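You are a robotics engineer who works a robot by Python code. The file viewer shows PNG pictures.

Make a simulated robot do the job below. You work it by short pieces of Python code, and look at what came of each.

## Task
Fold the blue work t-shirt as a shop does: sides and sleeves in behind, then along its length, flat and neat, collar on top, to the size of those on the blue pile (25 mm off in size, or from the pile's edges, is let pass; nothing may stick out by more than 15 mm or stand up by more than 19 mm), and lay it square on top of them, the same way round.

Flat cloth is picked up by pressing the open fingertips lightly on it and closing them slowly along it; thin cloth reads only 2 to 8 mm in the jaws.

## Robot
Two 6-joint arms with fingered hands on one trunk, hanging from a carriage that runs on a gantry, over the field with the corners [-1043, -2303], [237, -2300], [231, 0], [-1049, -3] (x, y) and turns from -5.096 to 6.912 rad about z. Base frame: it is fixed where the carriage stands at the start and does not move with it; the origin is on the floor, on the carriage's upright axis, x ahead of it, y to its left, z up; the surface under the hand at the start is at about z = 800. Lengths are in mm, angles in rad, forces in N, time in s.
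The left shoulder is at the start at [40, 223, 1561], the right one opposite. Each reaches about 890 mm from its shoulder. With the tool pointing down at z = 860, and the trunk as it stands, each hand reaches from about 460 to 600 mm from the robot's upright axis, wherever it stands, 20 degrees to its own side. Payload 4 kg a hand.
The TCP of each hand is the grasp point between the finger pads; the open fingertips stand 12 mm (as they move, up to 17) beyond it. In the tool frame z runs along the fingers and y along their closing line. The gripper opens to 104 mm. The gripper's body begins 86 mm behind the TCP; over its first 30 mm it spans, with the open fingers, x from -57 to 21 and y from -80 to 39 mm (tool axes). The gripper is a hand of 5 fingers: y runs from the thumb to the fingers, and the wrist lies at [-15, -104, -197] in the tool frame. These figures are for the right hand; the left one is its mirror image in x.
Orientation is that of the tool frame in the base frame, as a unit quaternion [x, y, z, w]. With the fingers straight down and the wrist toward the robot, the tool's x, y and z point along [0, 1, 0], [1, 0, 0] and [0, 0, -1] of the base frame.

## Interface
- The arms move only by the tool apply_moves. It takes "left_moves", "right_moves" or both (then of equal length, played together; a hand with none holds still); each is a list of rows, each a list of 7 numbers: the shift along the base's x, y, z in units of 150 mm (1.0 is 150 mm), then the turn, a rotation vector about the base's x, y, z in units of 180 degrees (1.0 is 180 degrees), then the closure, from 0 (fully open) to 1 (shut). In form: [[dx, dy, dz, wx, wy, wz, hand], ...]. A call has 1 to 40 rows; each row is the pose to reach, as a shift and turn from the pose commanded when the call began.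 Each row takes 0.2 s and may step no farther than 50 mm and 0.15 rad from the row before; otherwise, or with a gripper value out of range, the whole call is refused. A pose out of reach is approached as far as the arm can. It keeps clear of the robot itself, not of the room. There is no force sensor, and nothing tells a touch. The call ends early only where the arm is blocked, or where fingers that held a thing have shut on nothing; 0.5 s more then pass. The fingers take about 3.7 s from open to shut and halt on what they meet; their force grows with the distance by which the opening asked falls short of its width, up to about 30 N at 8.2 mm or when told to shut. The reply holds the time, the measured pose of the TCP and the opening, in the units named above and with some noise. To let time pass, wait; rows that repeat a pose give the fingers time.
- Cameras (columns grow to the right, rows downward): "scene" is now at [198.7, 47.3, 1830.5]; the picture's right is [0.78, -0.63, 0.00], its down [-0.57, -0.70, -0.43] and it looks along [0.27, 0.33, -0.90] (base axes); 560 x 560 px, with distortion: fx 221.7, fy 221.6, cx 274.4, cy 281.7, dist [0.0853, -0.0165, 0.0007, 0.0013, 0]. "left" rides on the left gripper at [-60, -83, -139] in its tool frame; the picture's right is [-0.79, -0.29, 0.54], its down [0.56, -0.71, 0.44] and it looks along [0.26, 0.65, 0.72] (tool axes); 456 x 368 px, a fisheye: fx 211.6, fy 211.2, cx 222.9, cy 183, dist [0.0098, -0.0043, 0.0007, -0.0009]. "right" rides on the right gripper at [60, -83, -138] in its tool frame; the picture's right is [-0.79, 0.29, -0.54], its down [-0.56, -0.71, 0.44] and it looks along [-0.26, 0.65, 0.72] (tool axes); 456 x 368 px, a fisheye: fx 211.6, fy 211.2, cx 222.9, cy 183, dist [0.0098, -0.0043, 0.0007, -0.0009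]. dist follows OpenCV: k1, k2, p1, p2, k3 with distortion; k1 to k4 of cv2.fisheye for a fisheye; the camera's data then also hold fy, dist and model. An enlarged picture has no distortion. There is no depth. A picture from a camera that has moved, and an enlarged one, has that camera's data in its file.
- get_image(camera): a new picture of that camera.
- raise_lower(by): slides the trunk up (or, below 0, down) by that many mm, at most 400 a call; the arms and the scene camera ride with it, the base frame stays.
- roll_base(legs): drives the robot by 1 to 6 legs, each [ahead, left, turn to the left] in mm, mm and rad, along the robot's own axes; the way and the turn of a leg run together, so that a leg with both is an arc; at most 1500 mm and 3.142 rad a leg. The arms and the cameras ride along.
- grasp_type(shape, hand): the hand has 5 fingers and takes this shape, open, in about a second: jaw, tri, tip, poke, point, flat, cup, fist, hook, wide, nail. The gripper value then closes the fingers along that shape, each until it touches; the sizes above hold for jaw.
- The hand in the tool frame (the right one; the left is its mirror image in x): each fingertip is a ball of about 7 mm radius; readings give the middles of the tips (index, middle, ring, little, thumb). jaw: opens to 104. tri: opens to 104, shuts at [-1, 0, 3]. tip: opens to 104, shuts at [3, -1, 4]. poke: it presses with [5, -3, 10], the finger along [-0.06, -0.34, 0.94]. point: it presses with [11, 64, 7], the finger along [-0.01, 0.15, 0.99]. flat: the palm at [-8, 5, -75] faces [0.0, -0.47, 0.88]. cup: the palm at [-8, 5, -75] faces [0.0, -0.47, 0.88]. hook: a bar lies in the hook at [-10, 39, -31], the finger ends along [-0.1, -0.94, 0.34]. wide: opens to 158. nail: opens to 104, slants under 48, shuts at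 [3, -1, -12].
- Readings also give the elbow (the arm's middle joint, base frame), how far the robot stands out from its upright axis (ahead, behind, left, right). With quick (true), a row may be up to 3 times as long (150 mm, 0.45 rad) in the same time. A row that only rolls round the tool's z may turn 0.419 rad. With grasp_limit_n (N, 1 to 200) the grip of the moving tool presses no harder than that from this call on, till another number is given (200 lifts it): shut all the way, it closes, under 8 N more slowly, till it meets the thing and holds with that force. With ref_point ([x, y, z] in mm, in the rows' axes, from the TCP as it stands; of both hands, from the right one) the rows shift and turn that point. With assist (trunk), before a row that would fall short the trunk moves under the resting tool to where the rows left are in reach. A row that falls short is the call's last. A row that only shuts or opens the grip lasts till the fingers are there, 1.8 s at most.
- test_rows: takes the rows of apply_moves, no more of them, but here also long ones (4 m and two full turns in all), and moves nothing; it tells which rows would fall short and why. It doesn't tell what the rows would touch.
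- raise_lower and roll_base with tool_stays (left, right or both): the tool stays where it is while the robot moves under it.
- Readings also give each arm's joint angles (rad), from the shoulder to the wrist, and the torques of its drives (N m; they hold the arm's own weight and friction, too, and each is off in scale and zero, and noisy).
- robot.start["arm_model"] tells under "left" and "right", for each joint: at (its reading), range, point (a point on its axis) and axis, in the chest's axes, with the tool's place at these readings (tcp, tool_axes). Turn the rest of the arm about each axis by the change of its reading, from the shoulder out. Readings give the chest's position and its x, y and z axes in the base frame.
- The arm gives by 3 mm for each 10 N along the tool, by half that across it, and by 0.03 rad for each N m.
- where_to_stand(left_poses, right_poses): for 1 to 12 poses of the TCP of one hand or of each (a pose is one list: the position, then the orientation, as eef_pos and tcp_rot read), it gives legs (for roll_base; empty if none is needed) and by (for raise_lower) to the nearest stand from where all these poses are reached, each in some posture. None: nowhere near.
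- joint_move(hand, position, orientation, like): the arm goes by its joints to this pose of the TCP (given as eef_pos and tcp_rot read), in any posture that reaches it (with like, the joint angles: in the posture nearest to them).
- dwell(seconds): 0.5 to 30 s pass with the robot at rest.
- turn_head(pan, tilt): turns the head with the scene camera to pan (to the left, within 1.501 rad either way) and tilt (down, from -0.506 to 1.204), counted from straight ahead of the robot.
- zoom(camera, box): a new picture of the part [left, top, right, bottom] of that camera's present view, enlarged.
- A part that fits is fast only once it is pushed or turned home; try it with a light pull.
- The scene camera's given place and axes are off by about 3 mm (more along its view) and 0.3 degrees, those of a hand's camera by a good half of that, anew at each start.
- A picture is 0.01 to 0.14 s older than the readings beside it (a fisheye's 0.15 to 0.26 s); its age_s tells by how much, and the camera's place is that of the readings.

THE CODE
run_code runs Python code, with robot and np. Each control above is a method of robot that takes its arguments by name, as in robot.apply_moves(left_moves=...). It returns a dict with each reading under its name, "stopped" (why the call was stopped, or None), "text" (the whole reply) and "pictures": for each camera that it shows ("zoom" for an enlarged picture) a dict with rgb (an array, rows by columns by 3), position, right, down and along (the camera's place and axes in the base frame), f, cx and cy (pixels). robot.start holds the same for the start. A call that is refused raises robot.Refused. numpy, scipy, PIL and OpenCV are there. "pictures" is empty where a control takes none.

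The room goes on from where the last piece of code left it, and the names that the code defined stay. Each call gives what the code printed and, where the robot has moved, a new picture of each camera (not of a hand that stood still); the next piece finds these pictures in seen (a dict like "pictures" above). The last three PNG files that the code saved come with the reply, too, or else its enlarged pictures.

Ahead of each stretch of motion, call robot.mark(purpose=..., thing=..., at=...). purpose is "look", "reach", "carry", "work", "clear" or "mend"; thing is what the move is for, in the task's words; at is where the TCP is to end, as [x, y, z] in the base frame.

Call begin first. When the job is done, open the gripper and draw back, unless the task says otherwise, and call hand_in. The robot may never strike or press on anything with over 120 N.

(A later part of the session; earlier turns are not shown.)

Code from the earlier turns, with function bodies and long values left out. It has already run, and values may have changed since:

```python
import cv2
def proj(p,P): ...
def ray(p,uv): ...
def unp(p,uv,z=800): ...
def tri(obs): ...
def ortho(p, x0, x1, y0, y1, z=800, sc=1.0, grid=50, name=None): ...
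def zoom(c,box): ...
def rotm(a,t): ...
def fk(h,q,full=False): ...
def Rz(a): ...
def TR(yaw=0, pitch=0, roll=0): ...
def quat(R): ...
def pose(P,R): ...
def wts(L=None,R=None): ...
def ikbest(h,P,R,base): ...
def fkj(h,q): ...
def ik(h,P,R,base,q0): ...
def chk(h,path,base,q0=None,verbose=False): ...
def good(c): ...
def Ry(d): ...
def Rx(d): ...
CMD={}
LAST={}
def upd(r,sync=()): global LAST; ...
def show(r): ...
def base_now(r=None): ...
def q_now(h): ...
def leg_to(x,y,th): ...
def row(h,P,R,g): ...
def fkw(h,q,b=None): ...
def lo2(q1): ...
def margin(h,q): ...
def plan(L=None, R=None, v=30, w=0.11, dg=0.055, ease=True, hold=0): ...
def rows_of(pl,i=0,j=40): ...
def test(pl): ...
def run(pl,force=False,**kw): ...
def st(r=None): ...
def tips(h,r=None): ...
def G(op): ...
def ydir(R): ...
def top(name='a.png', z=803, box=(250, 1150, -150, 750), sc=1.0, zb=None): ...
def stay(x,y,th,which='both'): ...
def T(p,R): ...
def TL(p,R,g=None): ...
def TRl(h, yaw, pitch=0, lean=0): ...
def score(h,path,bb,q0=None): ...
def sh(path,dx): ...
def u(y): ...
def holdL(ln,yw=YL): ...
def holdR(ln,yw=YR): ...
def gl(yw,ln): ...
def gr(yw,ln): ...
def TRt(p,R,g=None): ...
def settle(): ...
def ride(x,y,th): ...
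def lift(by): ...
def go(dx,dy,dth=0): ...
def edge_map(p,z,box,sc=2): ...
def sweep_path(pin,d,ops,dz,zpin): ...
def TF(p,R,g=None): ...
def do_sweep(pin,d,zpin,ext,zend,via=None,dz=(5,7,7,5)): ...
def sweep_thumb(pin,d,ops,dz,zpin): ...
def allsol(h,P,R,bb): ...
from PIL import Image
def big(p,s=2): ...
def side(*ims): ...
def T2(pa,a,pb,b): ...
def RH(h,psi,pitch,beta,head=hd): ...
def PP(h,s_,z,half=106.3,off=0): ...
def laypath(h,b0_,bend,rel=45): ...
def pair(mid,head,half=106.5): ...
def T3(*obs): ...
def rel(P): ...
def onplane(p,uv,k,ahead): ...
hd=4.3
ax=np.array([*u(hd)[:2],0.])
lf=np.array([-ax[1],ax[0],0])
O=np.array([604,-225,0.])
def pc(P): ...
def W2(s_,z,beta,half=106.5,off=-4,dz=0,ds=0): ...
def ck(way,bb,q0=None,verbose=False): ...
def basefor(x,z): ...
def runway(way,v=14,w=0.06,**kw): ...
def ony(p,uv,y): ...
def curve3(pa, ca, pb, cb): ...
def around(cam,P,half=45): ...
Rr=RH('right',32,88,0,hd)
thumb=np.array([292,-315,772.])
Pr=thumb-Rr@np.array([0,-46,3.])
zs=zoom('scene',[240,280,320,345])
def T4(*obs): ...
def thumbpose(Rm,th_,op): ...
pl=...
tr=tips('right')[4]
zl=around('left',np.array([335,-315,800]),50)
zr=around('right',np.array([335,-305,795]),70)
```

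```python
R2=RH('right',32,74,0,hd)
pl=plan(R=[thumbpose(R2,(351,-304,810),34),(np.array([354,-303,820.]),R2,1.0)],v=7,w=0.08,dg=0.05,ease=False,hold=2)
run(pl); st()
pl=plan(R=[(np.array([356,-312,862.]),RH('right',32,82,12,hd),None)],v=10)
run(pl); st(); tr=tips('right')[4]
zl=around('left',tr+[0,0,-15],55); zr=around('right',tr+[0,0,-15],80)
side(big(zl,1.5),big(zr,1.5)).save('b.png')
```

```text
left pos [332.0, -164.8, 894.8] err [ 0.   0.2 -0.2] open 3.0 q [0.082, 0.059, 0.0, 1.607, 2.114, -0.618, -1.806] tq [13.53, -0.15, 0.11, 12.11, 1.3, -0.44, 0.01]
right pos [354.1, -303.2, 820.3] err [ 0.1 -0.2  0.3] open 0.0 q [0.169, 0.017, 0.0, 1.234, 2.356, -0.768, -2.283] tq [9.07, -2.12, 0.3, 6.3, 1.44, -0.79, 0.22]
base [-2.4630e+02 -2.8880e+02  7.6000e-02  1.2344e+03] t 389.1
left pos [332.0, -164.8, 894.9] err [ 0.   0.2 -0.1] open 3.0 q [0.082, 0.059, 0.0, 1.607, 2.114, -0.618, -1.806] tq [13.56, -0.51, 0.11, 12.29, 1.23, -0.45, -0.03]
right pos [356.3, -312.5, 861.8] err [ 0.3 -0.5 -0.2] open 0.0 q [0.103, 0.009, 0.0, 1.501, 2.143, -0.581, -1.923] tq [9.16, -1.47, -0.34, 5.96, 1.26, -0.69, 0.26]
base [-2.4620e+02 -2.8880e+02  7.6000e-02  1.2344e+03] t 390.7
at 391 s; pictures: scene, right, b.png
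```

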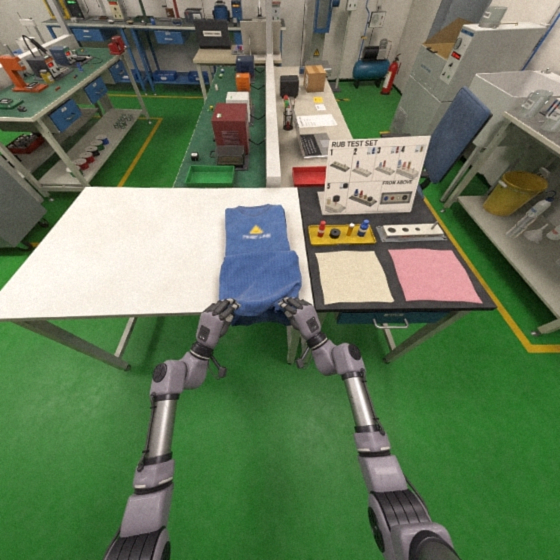

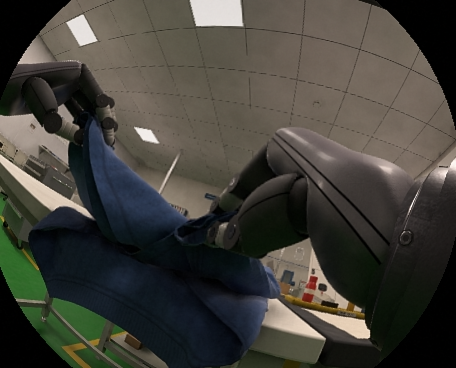

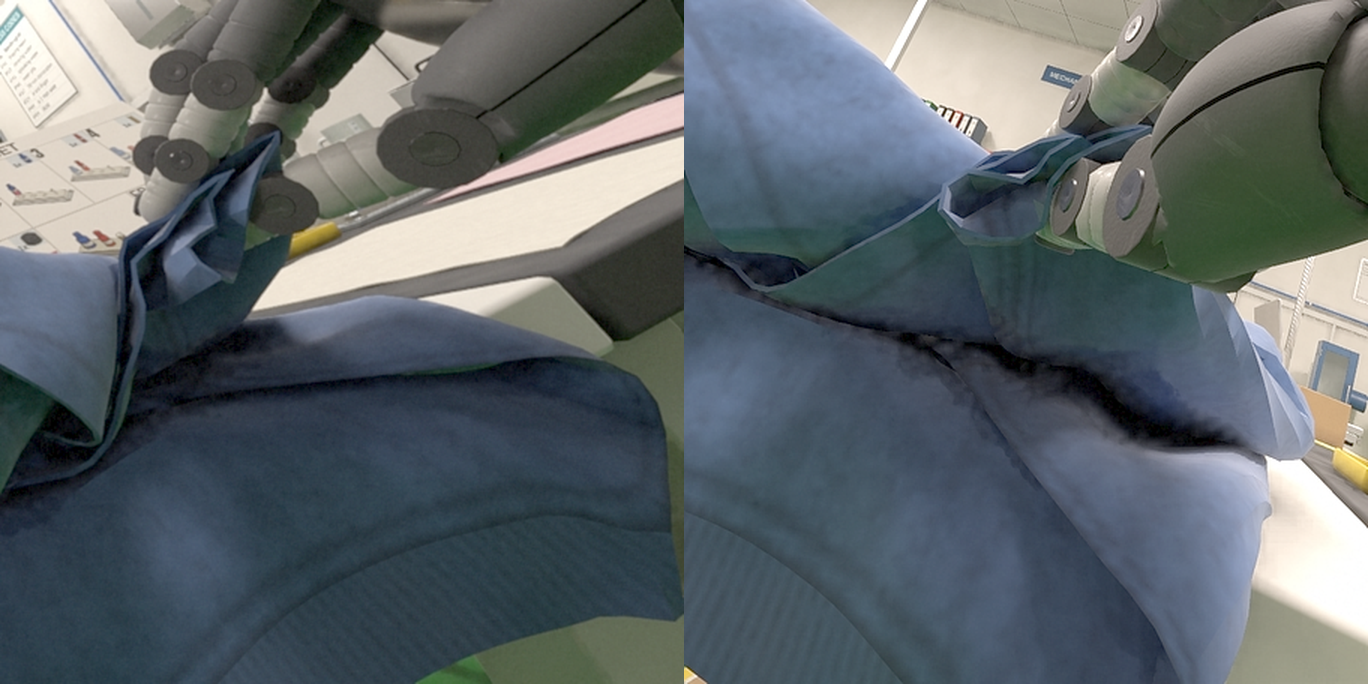

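```python
def W3(s_,z,beta,ll=80,lr=-103,pl_=40,pr_=33,dsl=0):
    return (O+ax*(s_+dsl)+lf*ll+[0,0,z],RH('left',pl_,82,beta,hd),None),(O+ax*s_+lf*lr+[0,0,z],RH('right',pr_,82,beta,hd),None)
robot.mark(purpose='mend',thing='blue t-shirt, open the hem half',at=list(np.round(W3(345,872,100)[0][0])))
B1=[W3(-222,925,19),W3(-140,1022,33),W3(-60,1088,45),W3(-5,1113,52)]
runway(B1,v=16); st()
zs=zoom('scene',[185,190,345,350]); big(zs,1.8).save('c.png')
```

```text
left pos [592.9, -145.8, 1113.2] err [-0.1 -0.2  0.2] open 3.0 q [1.257, -0.065, 0.0, 0.644, 0.794, -0.789, -0.237] tq [29.47, -1.14, 0.25, 12.87, -0.11, 0.91, 0.06]
right pos [606.9, -328.4, 1112.3] err [ 0.2 -0.3 -0.7] open 0.0 q [1.208, -0.072, 0.0, 0.757, 0.602, -0.82, -0.136] tq [19.54, -1.45, 0.08, 7.35, -0.35, 1.16, 0.09]
base [-2.4610e+02 -2.8880e+02  7.6000e-02  1.2343e+03] t 396.2
at 396 s; pictures: scene, right, left, c.png
```

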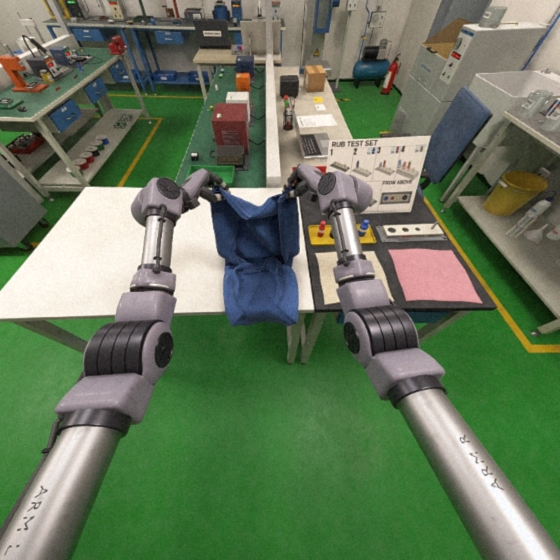

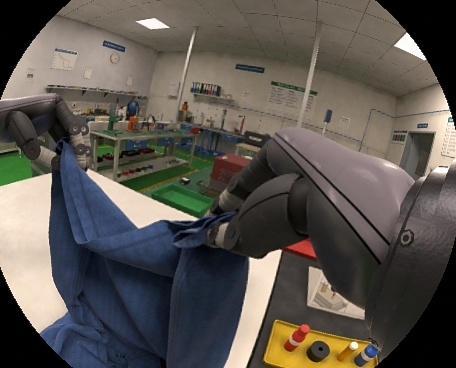

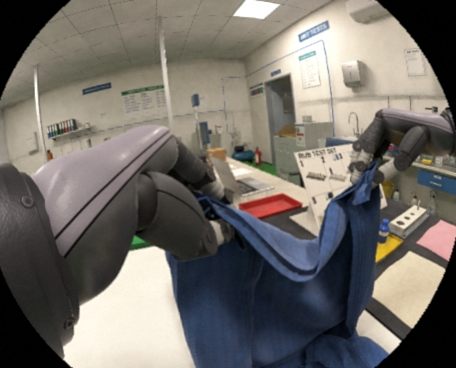

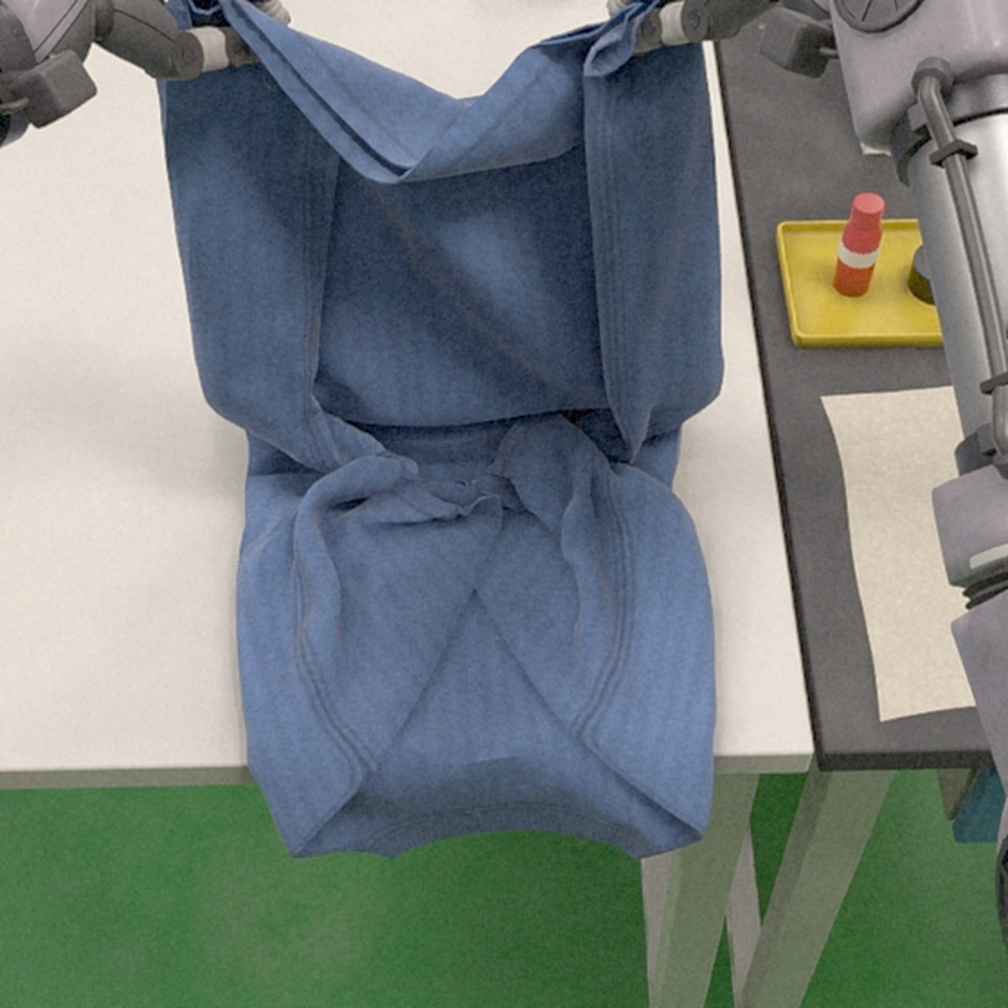

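```python
bb=basefor(-10,1234); stay(bb[0],bb[1],bb[2])
B2=[W3(60,1108,65,92,-108,37),W3(150,1058,77,104,-112,33)]
runway(B2,v=16)
stay(226,-252,0.075); st()
B3=[W3(222,992,88,106,-112,32),W3(292,920,96,106,-112,32),W3(338,876,100,106,-112,32)]
runway(B3,v=14); st()
top('a.png',z=835,box=(280,1040,-440,0),sc=1.5)
zs=zoom('scene',[180,280,360,460]); big(zs,1.8).save('c.png')
```

```text
left pos [747.6, -109.1, 1057.7] err [0. 0. 0.] open 2.5 q [0.525, -0.253, 0.0, 2.175, 0.269, -1.906, 0.325] tq [18.36, -2.58, -0.01, 7.25, 0.04, 0.95, -0.04]
right pos [764.1, -324.7, 1058.0] err [0. 0. 0.] open 0.0 q [0.524, -0.19, 0.0, 2.185, 0.335, -1.904, 0.363] tq [11.27, -2.39, -0.64, 5.12, 0.14, 1.22, 0.29]
base [ 2.2810e+02 -2.5180e+02  7.7000e-02  1.2344e+03] t 413.2
left pos [933.1, -93.6, 876.0] err [-0.   0.4  0. ] open 2.5 q [1.059, -0.082, 0.0, 0.585, 0.442, -1.243, 0.194] tq [27.75, -1.25, 0.3, 12.2, -0.57, 0.67, 0.01]
right pos [949.1, -311.7, 875.9] err [-0.3 -0.4 -0.1] open 0.0 q [1.047, -0.058, 0.0, 0.604, 0.471, -1.258, 0.192] tq [18.34, -1.12, -0.36, 6.81, -0.48, 0.41, 0.28]
base [ 2.2810e+02 -2.5170e+02  7.7000e-02  1.2344e+03] t 417.9
at 419 s; pictures: scene, right, left, a.png, c.png
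```

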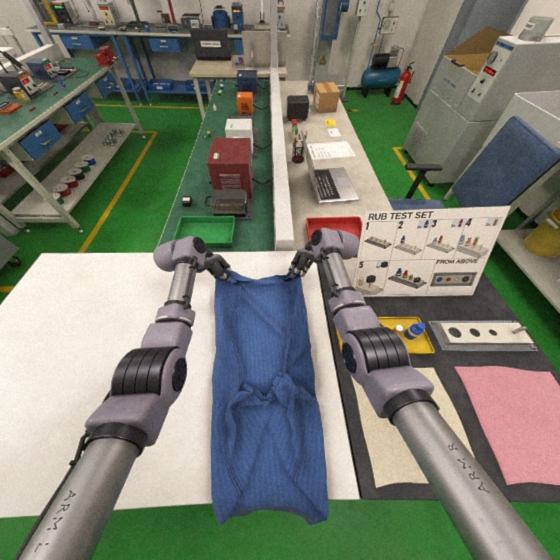

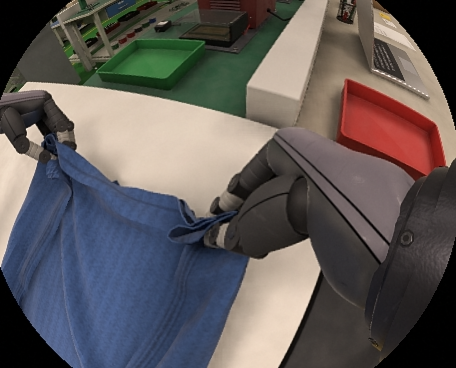

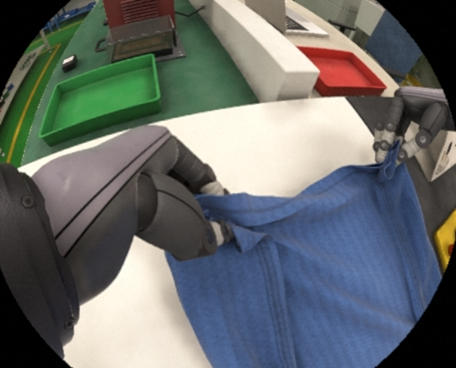

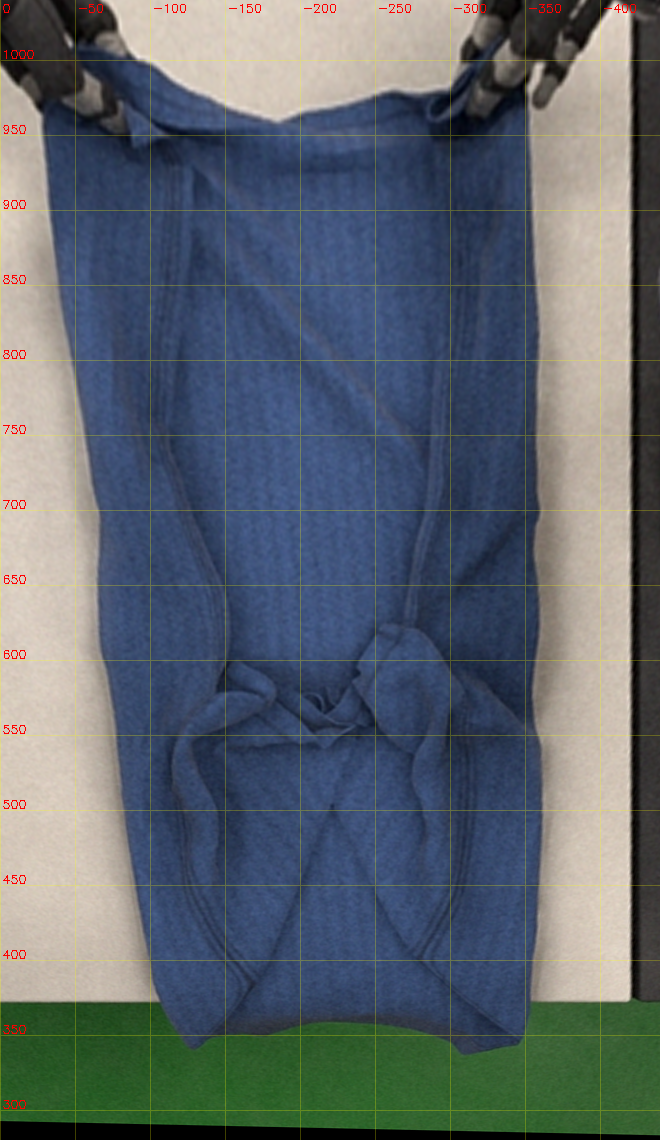

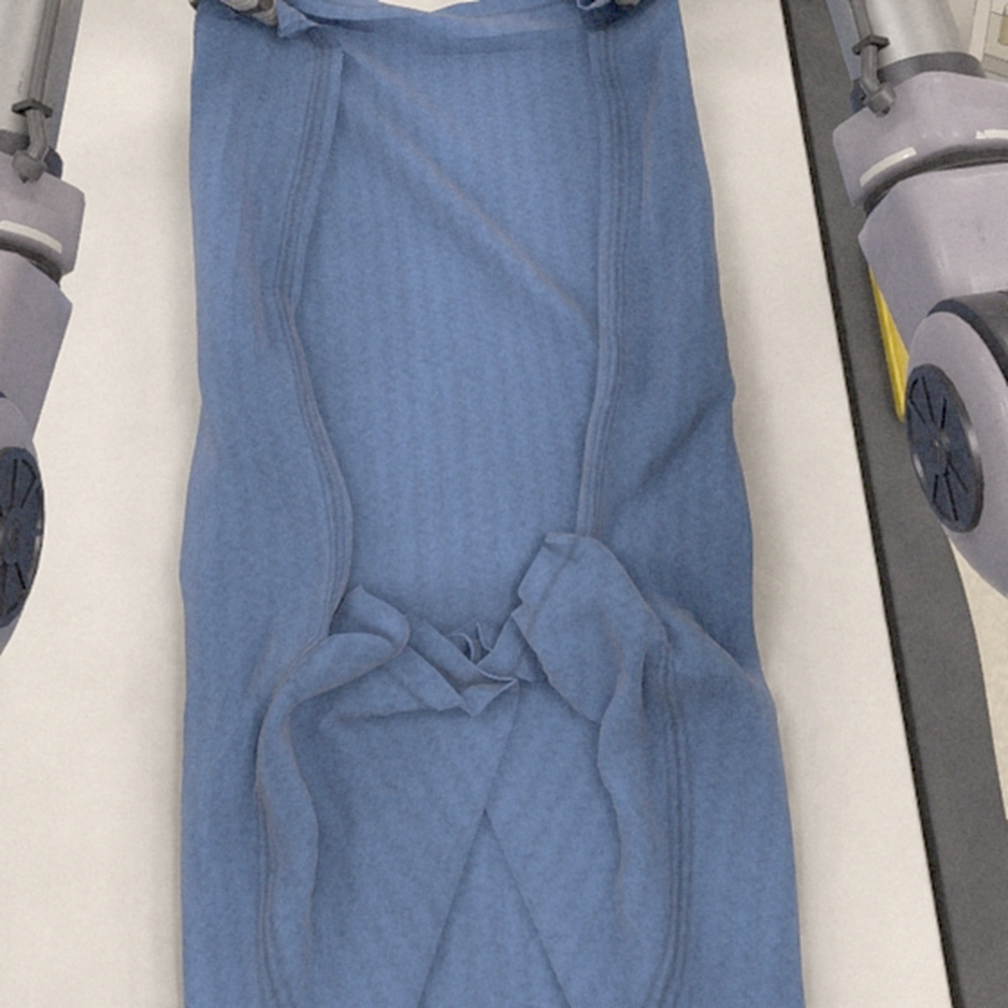

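```python
robot.mark(purpose='clear',thing='blue t-shirt hem',at=list(np.round(W3(360,905,80,106,-112,32)[0][0])))
def wg(w_,g): return ((w_[0][0],w_[0][1],g),(w_[1][0],w_[1][1],g))
way=[wg(W3(340,864,98,106,-112,32),1.0),wg(W3(342,864,96,106,-112,32),G(30)),wg(W3(372,872,82,108,-114,32),G(40)),wg(W3(372,915,76,125,-130,32),G(40))]
runway(way,v=12); st()
top('a.png',z=835,box=(280,1040,-440,0),sc=1.5)
```

```text
left pos [966.2, -72.5, 915.6] err [ 0.6 -0.   0.6] open 38.2 q [0.857, -0.059, 0.0, 1.005, 0.476, -1.089, 0.059] tq [27.04, -0.8, 0.11, 11.39, -0.26, 0.76, -0.04]
right pos [985.0, -326.6, 915.2] err [0.3 0.1 0.2] open 39.3 q [0.853, -0.031, 0.0, 1.007, 0.525, -1.094, 0.054] tq [17.7, -1.05, 0.05, 6.58, -0.23, 0.9, 0.03]
base [ 2.2840e+02 -2.5170e+02  7.7000e-02  1.2344e+03] t 422.9
at 423 s; pictures: scene, right, left, a.png
```

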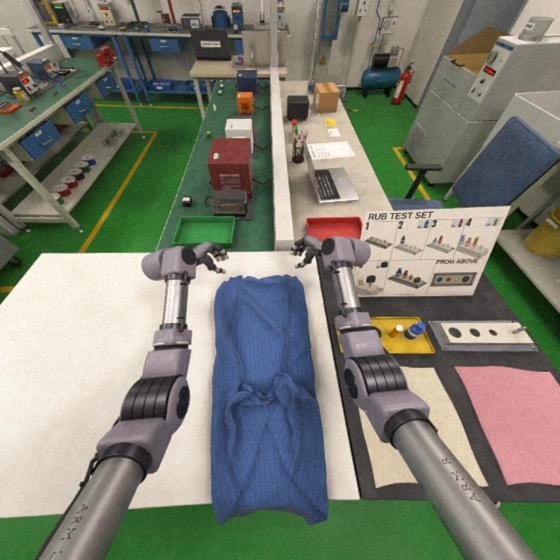

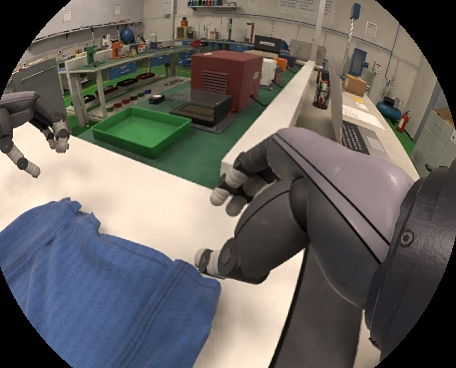

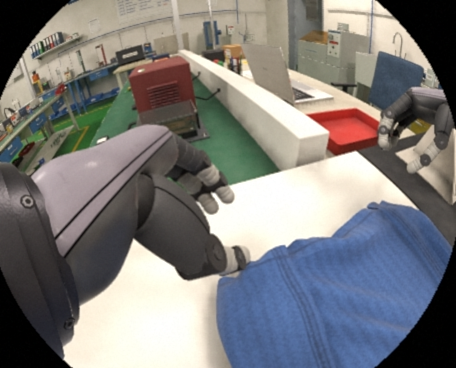

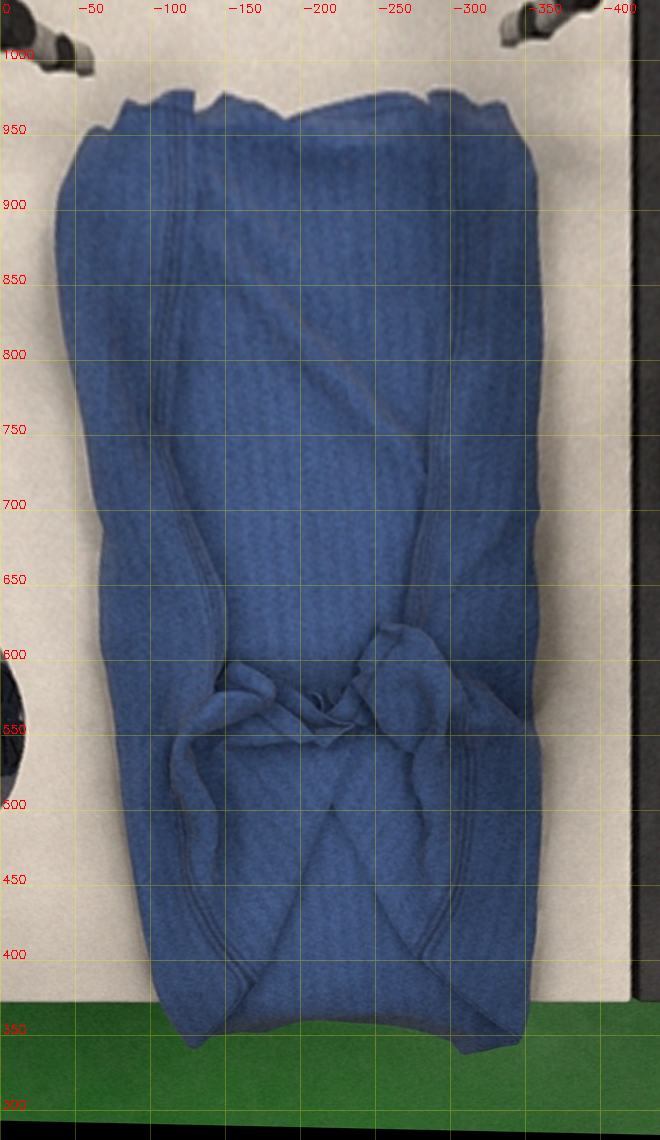

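```python
zl=zoom('left',[215,190,456,368]); zr=zoom('right',[0,190,240,368]); zs=zoom('scene',[205,265,325,385])
side(big(zl,1.5),big(zr,1.5)).save('b.png'); big(zs,1.8).save('c.png')
```

```text
at 423 s; pictures: b.png, c.png
```

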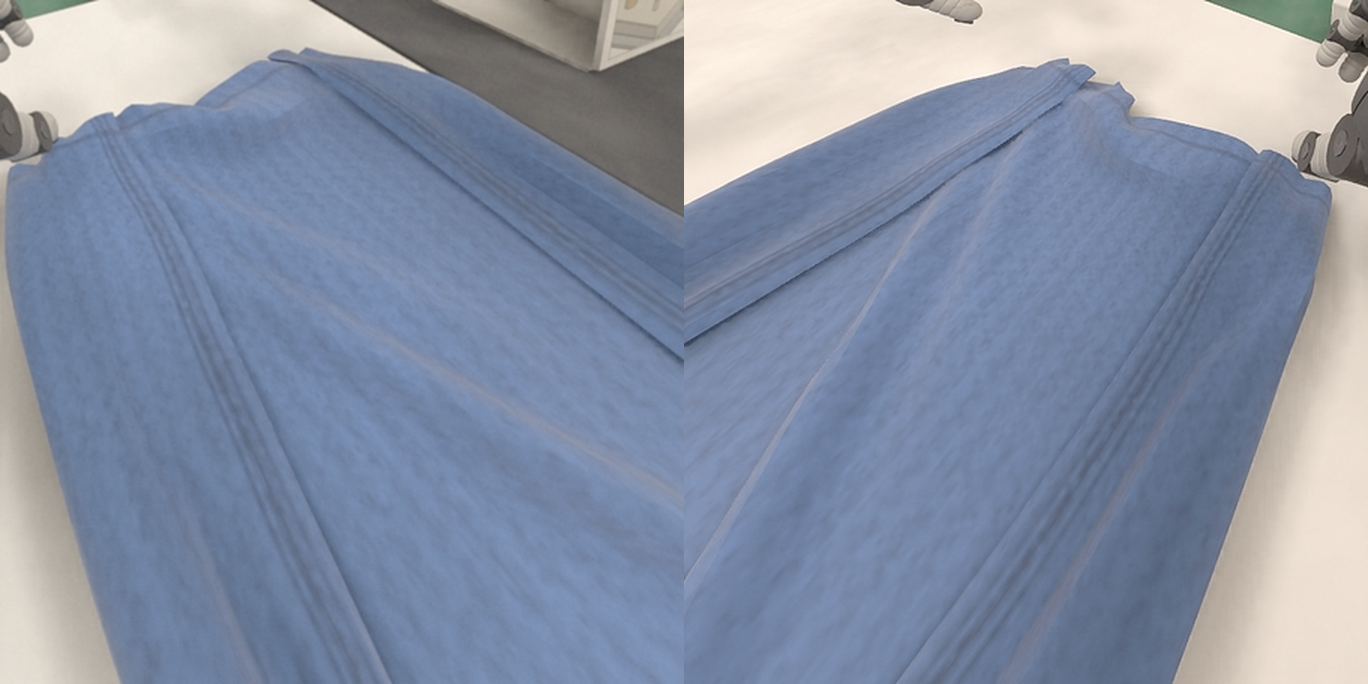

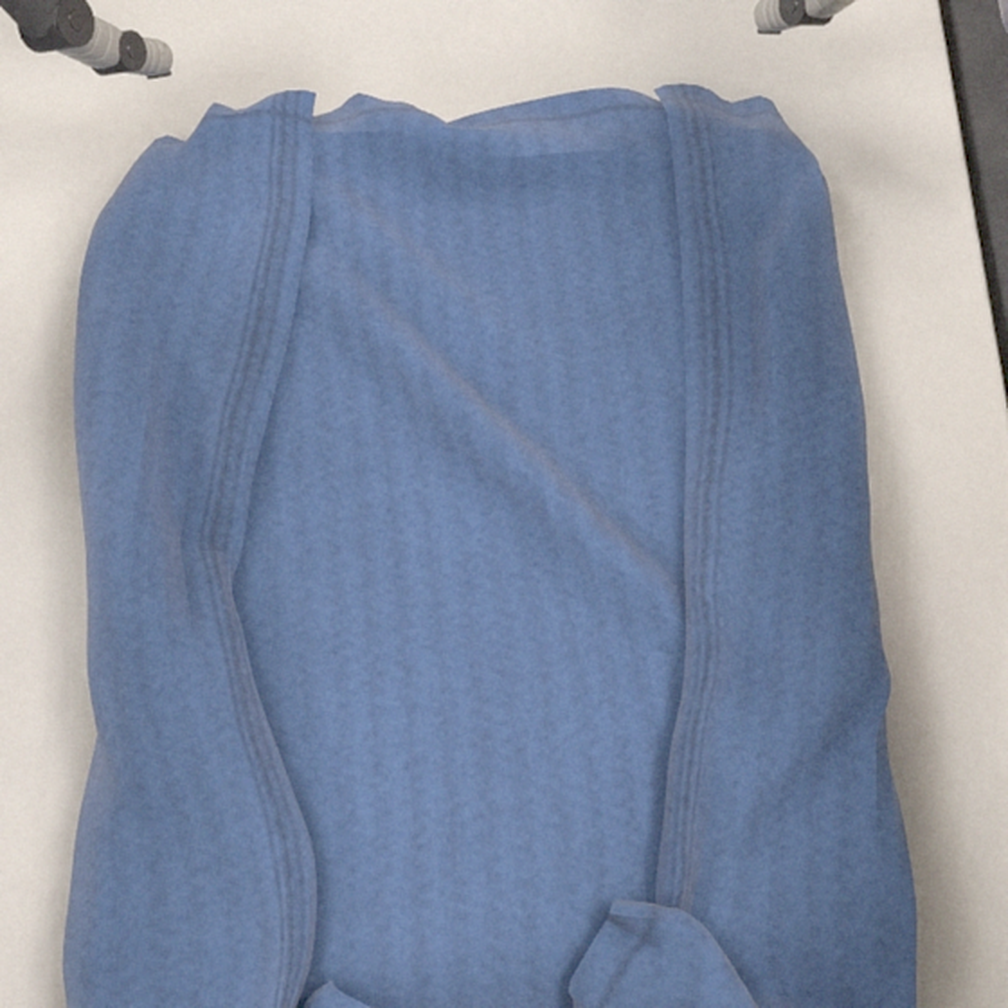

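```python
from scipy import ndimage as ndi
import matplotlib
def hmap(pics,box,zs_,sc=1.0,win=9,s1=1.2,s2=5):
    x0,x1,y0,y1=box; xs=np.arange(x1,x0,-1/sc); ys=np.arange(y1,y0,-1/sc); X,Y=np.meshgrid(xs,ys,indexing='ij')
    gs=[p['rgb'].astype(np.float32).mean(2) for p in pics]; C=[]
    for z in zs_:
        F=[];M=[]
        for p,g in zip(pics,gs):
            uv=proj(p,np.stack([X,Y,np.full_like(X,z)],-1)).astype(np.float32)
            m=(uv[...,0]>1)&(uv[...,0]<g.shape[1]-2)&(uv[...,1]>1)&(uv[...,1]<g.shape[0]-2)
            im=np.log(cv2.remap(g,uv[...,0],uv[...,1],cv2.INTER_LINEAR,borderMode=cv2.BORDER_REPLICATE)+5)
            f=cv2.GaussianBlur(im,(0,0),s1*sc)-cv2.GaussianBlur(im,(0,0),s2*sc); f=np.tanh(f/0.03); F.append(f); M.append(m)
        c=0;n=0
        for i in range(len(F)):
            for j in range(i):
                bl=lambda a:cv2.GaussianBlur(a,(0,0),win*sc)
                ncc=bl(F[i]*F[j])/np.sqrt(bl(F[i]**2)*bl(F[j]**2)+1e-9); m=M[i]&M[j]; c=c+ncc*m; n=n+m
        C.append(c/np.maximum(n,1))
    C=np.array(C); k=C.argmax(0); return xs,ys,np.array(zs_)[k],C.max(0)
def showh(xs,ys,H,Q,lo,hi,name,qmin=0.25,up=3):
    im=cv2.applyColorMap(np.clip((H-lo)/(hi-lo)*255,0,255).astype('uint8'),cv2.COLORMAP_TURBO)[...,::-1].copy(); im[Q<qmin]=40
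    im=cv2.resize(im,None,fx=up,fy=up,interpolation=cv2.INTER_NEAREST)
    for i,x in enumerate(xs):
        for j,y in enumerate(ys):
            if abs(x%25)<1e-6 and abs(y%25)<1e-6 and Q[i,j]>qmin: cv2.putText(im,'%d'%(H[i,j]-800),(j*up-9,i*up+4),0,0.42,(255,255,255),1)
        if abs(x%50)<1e-6: cv2.putText(im,'%d'%x,(0,i*up+4),0,0.45,(255,255,0),1)
    for j,y in enumerate(ys):
        if abs(y%50)<1e-6: cv2.putText(im,'%d'%y,(j*up-14,12),0,0.45,(255,255,0),1)
    Image.fromarray(im).save(name)
xs,ys,H,Q=hmap([zl,zr,zs],(740,1000,-380,-20),np.arange(810,865,1.0),win=7)
showh(xs,ys,H,Q,820,860,'a.png')
```

```text
Traceback (most recent call last):
  File "code170", line 2, in <module>
    import matplotlib
ModuleNotFoundError: No module named 'matplotlib'
at 423 s; pictures: none, as the robot has not moved
```

```python
def hmap(pics,box,zs_,sc=1.0,win=9,s1=1.2,s2=5):
    x0,x1,y0,y1=box; xs=np.arange(x1,x0,-1/sc); ys=np.arange(y1,y0,-1/sc); X,Y=np.meshgrid(xs,ys,indexing='ij')
    gs=[p['rgb'].astype(np.float32).mean(2) for p in pics]; C=[]
    for z in zs_:
        F=[];M=[]
        for p,g in zip(pics,gs):
            uv=proj(p,np.stack([X,Y,np.full_like(X,z)],-1)).astype(np.float32)
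            m=(uv[...,0]>1)&(uv[...,0]<g.shape[1]-2)&(uv[...,1]>1)&(uv[...,1]<g.shape[0]-2)
            im=np.log(cv2.remap(g,uv[...,0],uv[...,1],cv2.INTER_LINEAR,borderMode=cv2.BORDER_REPLICATE)+5)
            f=cv2.GaussianBlur(im,(0,0),s1*sc)-cv2.GaussianBlur(im,(0,0),s2*sc); f=np.tanh(f/0.03); F.append(f); M.append(m)
        c=0;n=0
        for i in range(len(F)):
            for j in range(i):
                bl=lambda a:cv2.GaussianBlur(a,(0,0),win*sc)
                ncc=bl(F[i]*F[j])/np.sqrt(bl(F[i]**2)*bl(F[j]**2)+1e-9); m=M[i]&M[j]; c=c+ncc*m; n=n+m
        C.append(c/np.maximum(n,1))
    C=np.array(C); k=C.argmax(0); return xs,ys,np.array(zs_)[k],C.max(0)
def showh(xs,ys,H,Q,lo,hi,name,qmin=0.25,up=3):
    im=cv2.applyColorMap(np.clip((H-lo)/(hi-lo)*255,0,255).astype('uint8'),cv2.COLORMAP_TURBO)[...,::-1].copy(); im[Q<qmin]=40
    im=cv2.resize(im,None,fx=up,fy=up,interpolation=cv2.INTER_NEAREST)
    for i,x in enumerate(xs):
        for j,y in enumerate(ys):
            if abs(x%25)<1e-6 and abs(y%25)<1e-6 and Q[i,j]>qmin: cv2.putText(im,'%d'%(H[i,j]-800),(j*up-9,i*up+4),0,0.42,(255,255,255),1)
        if abs(x%50)<1e-6: cv2.putText(im,'%d'%x,(0,i*up+4),0,0.45,(255,255,0),1)
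    for j,y in enumerate(ys):
        if abs(y%50)<1e-6: cv2.putText(im,'%d'%y,(j*up-14,12),0,0.45,(255,255,0),1)
    Image.fromarray(im).save(name)
xs,ys,H,Q=hmap([zl,zr,zs],(740,1000,-380,-20),np.arange(810,865,1.0),win=7)
showh(xs,ys,H,Q,820,860,'a.png')
```

```text
at 423 s; pictures: a.png
```

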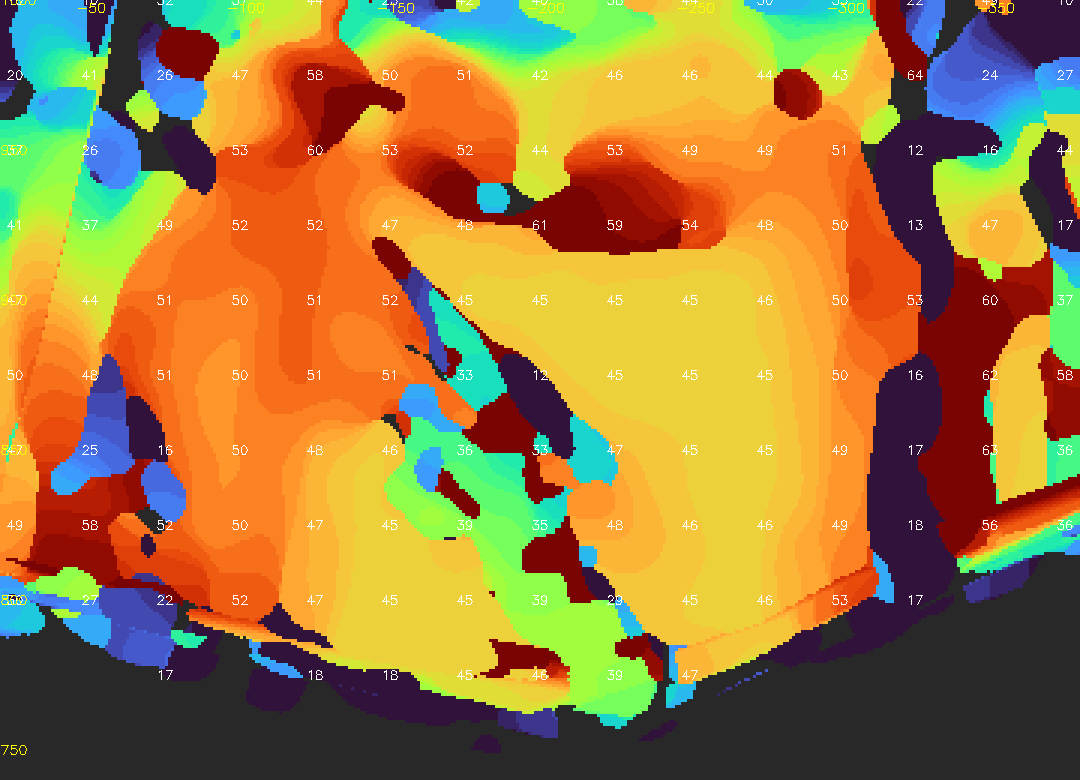

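```python
def PC(s_,l_,z): return O+ax*s_+lf*l_+np.array([0,0,z])
def ftool(h): 
    return np.array(LAST[h+'_fingertips'],float)
print(ftool('left'),ftool('right'))
def fpose(h,Rm,s_,l_,zb,g=None,F=None):
    F=ftool(h) if F is None else F; W=F@Rm.T; c=(W[0]+W[1])/2; low=W[:3,2].min()-7
    P=PC(s_,l_,0)-np.array([c[0],c[1],0]); P[2]=zb-low
    return (P,Rm,g)
RsL=TR(hd-60,-10); RsR=TR(hd+60,-10)
for h,Rm in (('left',RsL),('right',RsR)): print(np.round(ftool(h)@Rm.T,1))
Lw=[fpose('left',RsL,312,100,875),fpose('left',RsL,303,95,856),fpose('left',RsL,303,95,848.5),fpose('left',RsL,305,70,848.5)]
Rw=[fpose('right',RsR,312,-112,875),fpose('right',RsR,303,-106,856),fpose('right',RsR,303,-106,848),fpose('right',RsR,305,-76,848)]
print(test(plan(L=Lw+[fpose('left',RsL,308,41,848.5)],R=Rw+[fpose('right',RsR,308,-36,848)],v=25)))
```

```text
[[ -8.   26.9   3.5]
 [  9.5  27.1   4.5]
 [ 27.8  26.3   0. ]
 [ 49.4  27.6 -11.4]
 [ -0.1 -27.    3.1]] [[  7.7  26.6   3.5]
 [-10.6  26.7   3.9]
 [-27.6  26.8  -0.9]
 [-48.2  26.8 -12.1]
 [  0.4 -27.5   3.1]]
[[  8.  -25.9  -8.1]
 [ 22.4 -16.   -9.1]
 [ 37.6  -5.7  -4.6]
 [ 57.2   3.7   6.4]
 [-15.4  22.4   1.6]]
[[  4.2  26.4  -8.1]
 [ 20.7  18.5  -8.5]
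 [ 36.4  12.   -3.8]
 [ 55.8   4.8   7.3]
 [-12.3 -24.7   1.7]]
['every row is in reach']
at 423 s; pictures: scene
```

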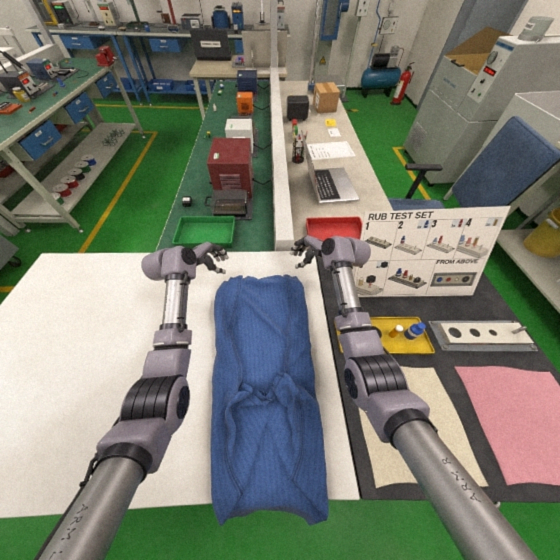

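```python
import copy
def seq(*segs):
    keep=copy.deepcopy(CMD); out={}
    try:
        for sg in segs:
            p=plan(**sg)
            for h in p:
                out.setdefault(h,[]).extend(p[h]); CMD[h]={'P':p[h][-1][0],'R':p[h][-1][1],'g':p[h][-1][2]}
    finally:
        for h in keep: CMD[h]=keep[h]
    return out
robot.mark(purpose='mend',thing='side flaps of the hem half',at=list(np.round(Lw[-1][0])))
pl=seq(dict(L=Lw[:2],R=Rw[:2],v=25,w=0.12),dict(L=Lw[2:3],R=Rw[2:3],v=4,ease=False,hold=1),dict(L=Lw[3:],R=Rw[3:],v=7,ease=False))
run(pl); st(); print(tips('left')[:2],tips('right')[:2])
top('a.png',z=848,box=(560,1040,-420,0),sc=2)
```

```text
left pos [887.9, -111.6, 864.6] err [ 0.2 -0.2 -0. ] open 38.2 q [0.942, -0.218, 0.0, 0.836, 0.232, -1.487, -0.873] tq [25.94, -3.21, 0.11, 11.42, -0.51, 0.31, -0.01]
right pos [901.2, -300.4, 863.2] err [-0.2 -0.  -0.3] open 39.3 q [0.93, -0.199, 0.0, 0.86, 0.246, -1.501, -0.876] tq [16.63, -3.01, -0.43, 6.48, -0.45, 0.41, 0.15]
base [ 2.2830e+02 -2.5170e+02  7.7000e-02  1.2344e+03] t 427.3
[[ 895.93731124 -137.47688746  856.49763471]
 [ 910.38350515 -127.60070797  855.46877112]] [[ 905.47155903 -274.02134842  855.13646949]
 [ 921.93183236 -282.01554248  854.67574936]]
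at 427 s; pictures: scene, right, left, a.png
```

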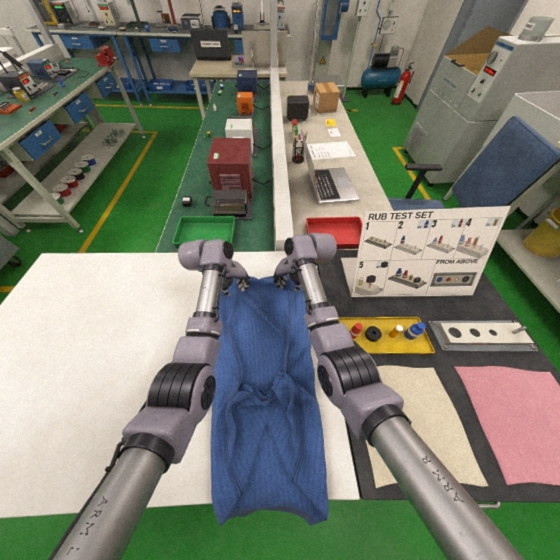

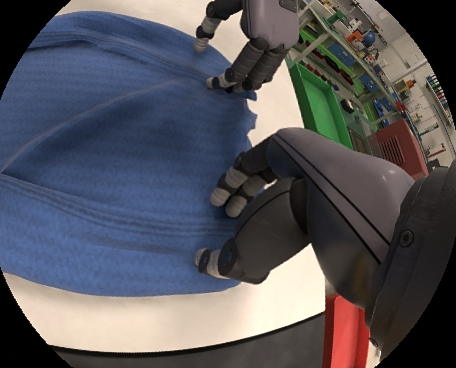

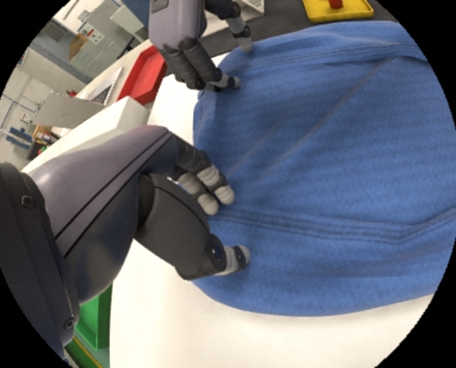

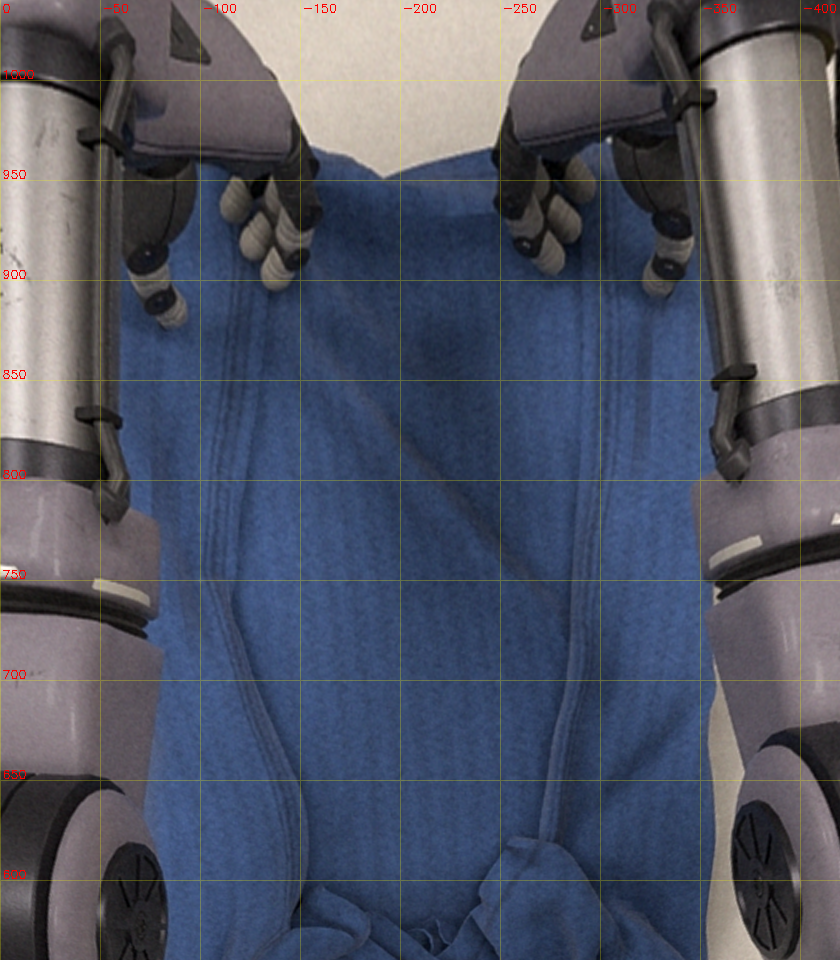

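```python
FL,FR=ftool('left'),ftool('right')
Lw=[fpose('left',RsL,303,80,858),fpose('left',RsL,300,88,855),fpose('left',RsL,300,88,846),fpose('left',RsL,302,63,846)]
Rw=[fpose('right',RsR,303,-95,858),fpose('right',RsR,300,-108,855),fpose('right',RsR,300,-108,845),fpose('right',RsR,302,-78,845)]
pl=seq(dict(L=Lw[:2],R=Rw[:2],v=14,ease=False),dict(L=Lw[2:3],R=Rw[2:3],v=4,ease=False,hold=1),dict(L=Lw[3:],R=Rw[3:],v=7,ease=False))
run(pl); st(); print(tips('left')[:2],tips('right')[:2])
top('a.png',z=848,box=(560,1040,-420,0),sc=2)
zl=around('left',tips('left')[0],70); zr=around('right',tips('right')[0],70); side(big(zl,1.3),big(zr,1.3)).save('b.png')
```

```text
left pos [885.5, -118.3, 861.8] err [ 0.3  0.3 -0.3] open 38.2 q [0.932, -0.23, 0.0, 0.846, 0.222, -1.484, -0.867] tq [25.81, -2.52, -0.04, 11.6, -0.42, 0.34, -0.01]
right pos [898.9, -302.5, 860.6] err [0.3 0.1 0.1] open 39.3 q [0.918, -0.197, 0.0, 0.878, 0.246, -1.506, -0.878] tq [18.0, -4.2, 0.68, 6.79, -0.33, 0.56, 0.11]
base [ 2.2820e+02 -2.5170e+02  7.7000e-02  1.2344e+03] t 430.2
[[ 893.53731124 -144.17688746  853.69763471]
 [ 907.98350515 -134.30070797  852.66877112]] [[ 903.17155903 -276.12134842  852.53646949]
 [ 919.63183236 -284.11554248  852.07574936]]
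at 430 s; pictures: scene, left, a.png, b.png
```

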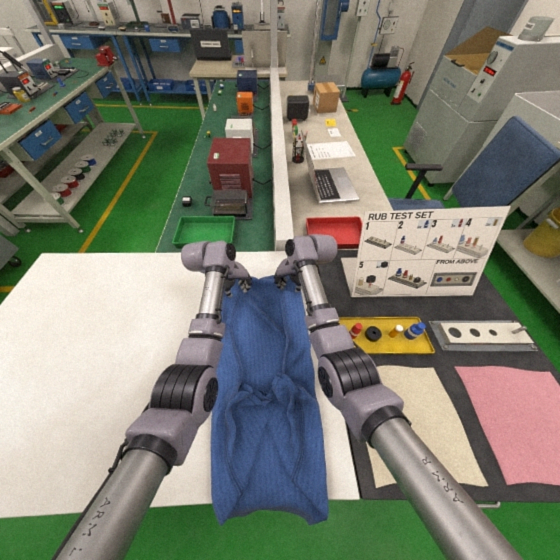

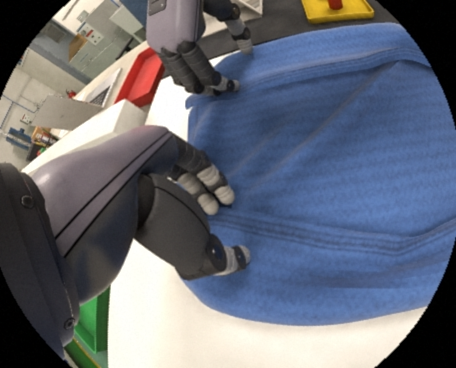

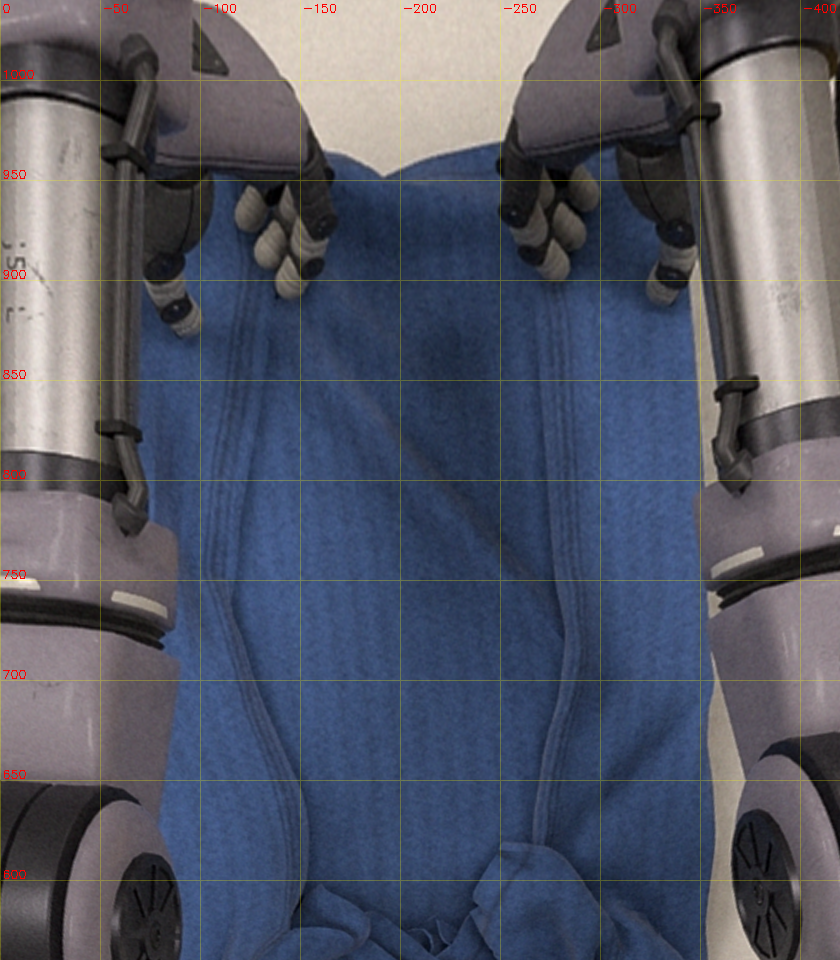

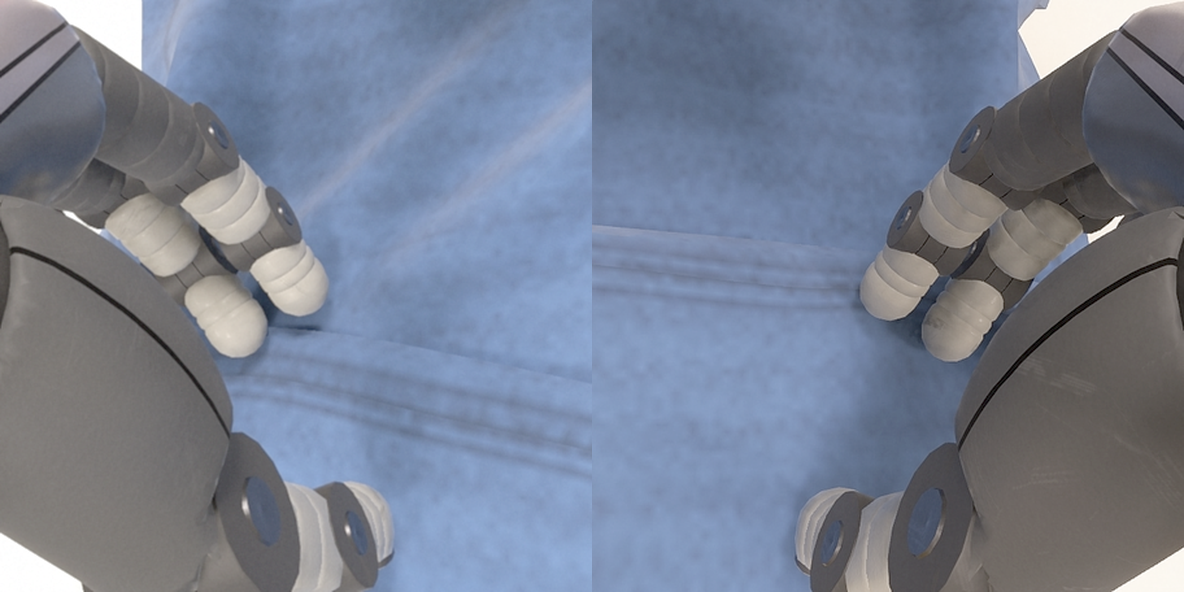

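```python
Lw=[fpose('left',RsL,302,72,856),fpose('left',RsL,300,84,854),fpose('left',RsL,300,84,843.5),fpose('left',RsL,306,38,843.5)]
Rw=[fpose('right',RsR,302,-78,845),fpose('right',RsR,302,-78,845),fpose('right',RsR,302,-78,844),fpose('right',RsR,308,-28,844)]
pl=seq(dict(L=Lw[:2],R=Rw[:2],v=14,ease=False),dict(L=Lw[2:3],R=Rw[2:3],v=4,ease=False,hold=1),dict(L=Lw[3:],R=Rw[3:],v=7,ease=False))
run(pl); st(); print(tips('left')[:2],tips('right')[:2])
top('a.png',z=848,box=(560,1040,-420,0),sc=2)
```

```text
left pos [891.7, -142.9, 859.8] err [0.6 0.3 0.2] open 38.2 q [0.969, -0.267, 0.0, 0.754, 0.199, -1.424, -0.848] tq [25.69, -3.95, 0.01, 11.59, -0.43, 0.29, -0.02]
right pos [900.6, -252.0, 860.1] err [-0.2  0.3  0.6] open 40.7 q [0.976, -0.274, 0.0, 0.738, 0.195, -1.414, -0.834] tq [16.59, -5.05, -0.33, 6.29, -0.34, 0.42, 0.16]
base [ 2.2830e+02 -2.5170e+02  7.7000e-02  1.2344e+03] t 433.5
[[ 899.73731124 -168.77688746  851.69763471]
 [ 914.18350515 -158.90070797  850.66877112]] [[ 904.88273029 -225.62423264  852.03296104]
 [ 921.34522117 -233.61582844  851.60776621]]
at 433 s; pictures: scene, right, left, a.png
```

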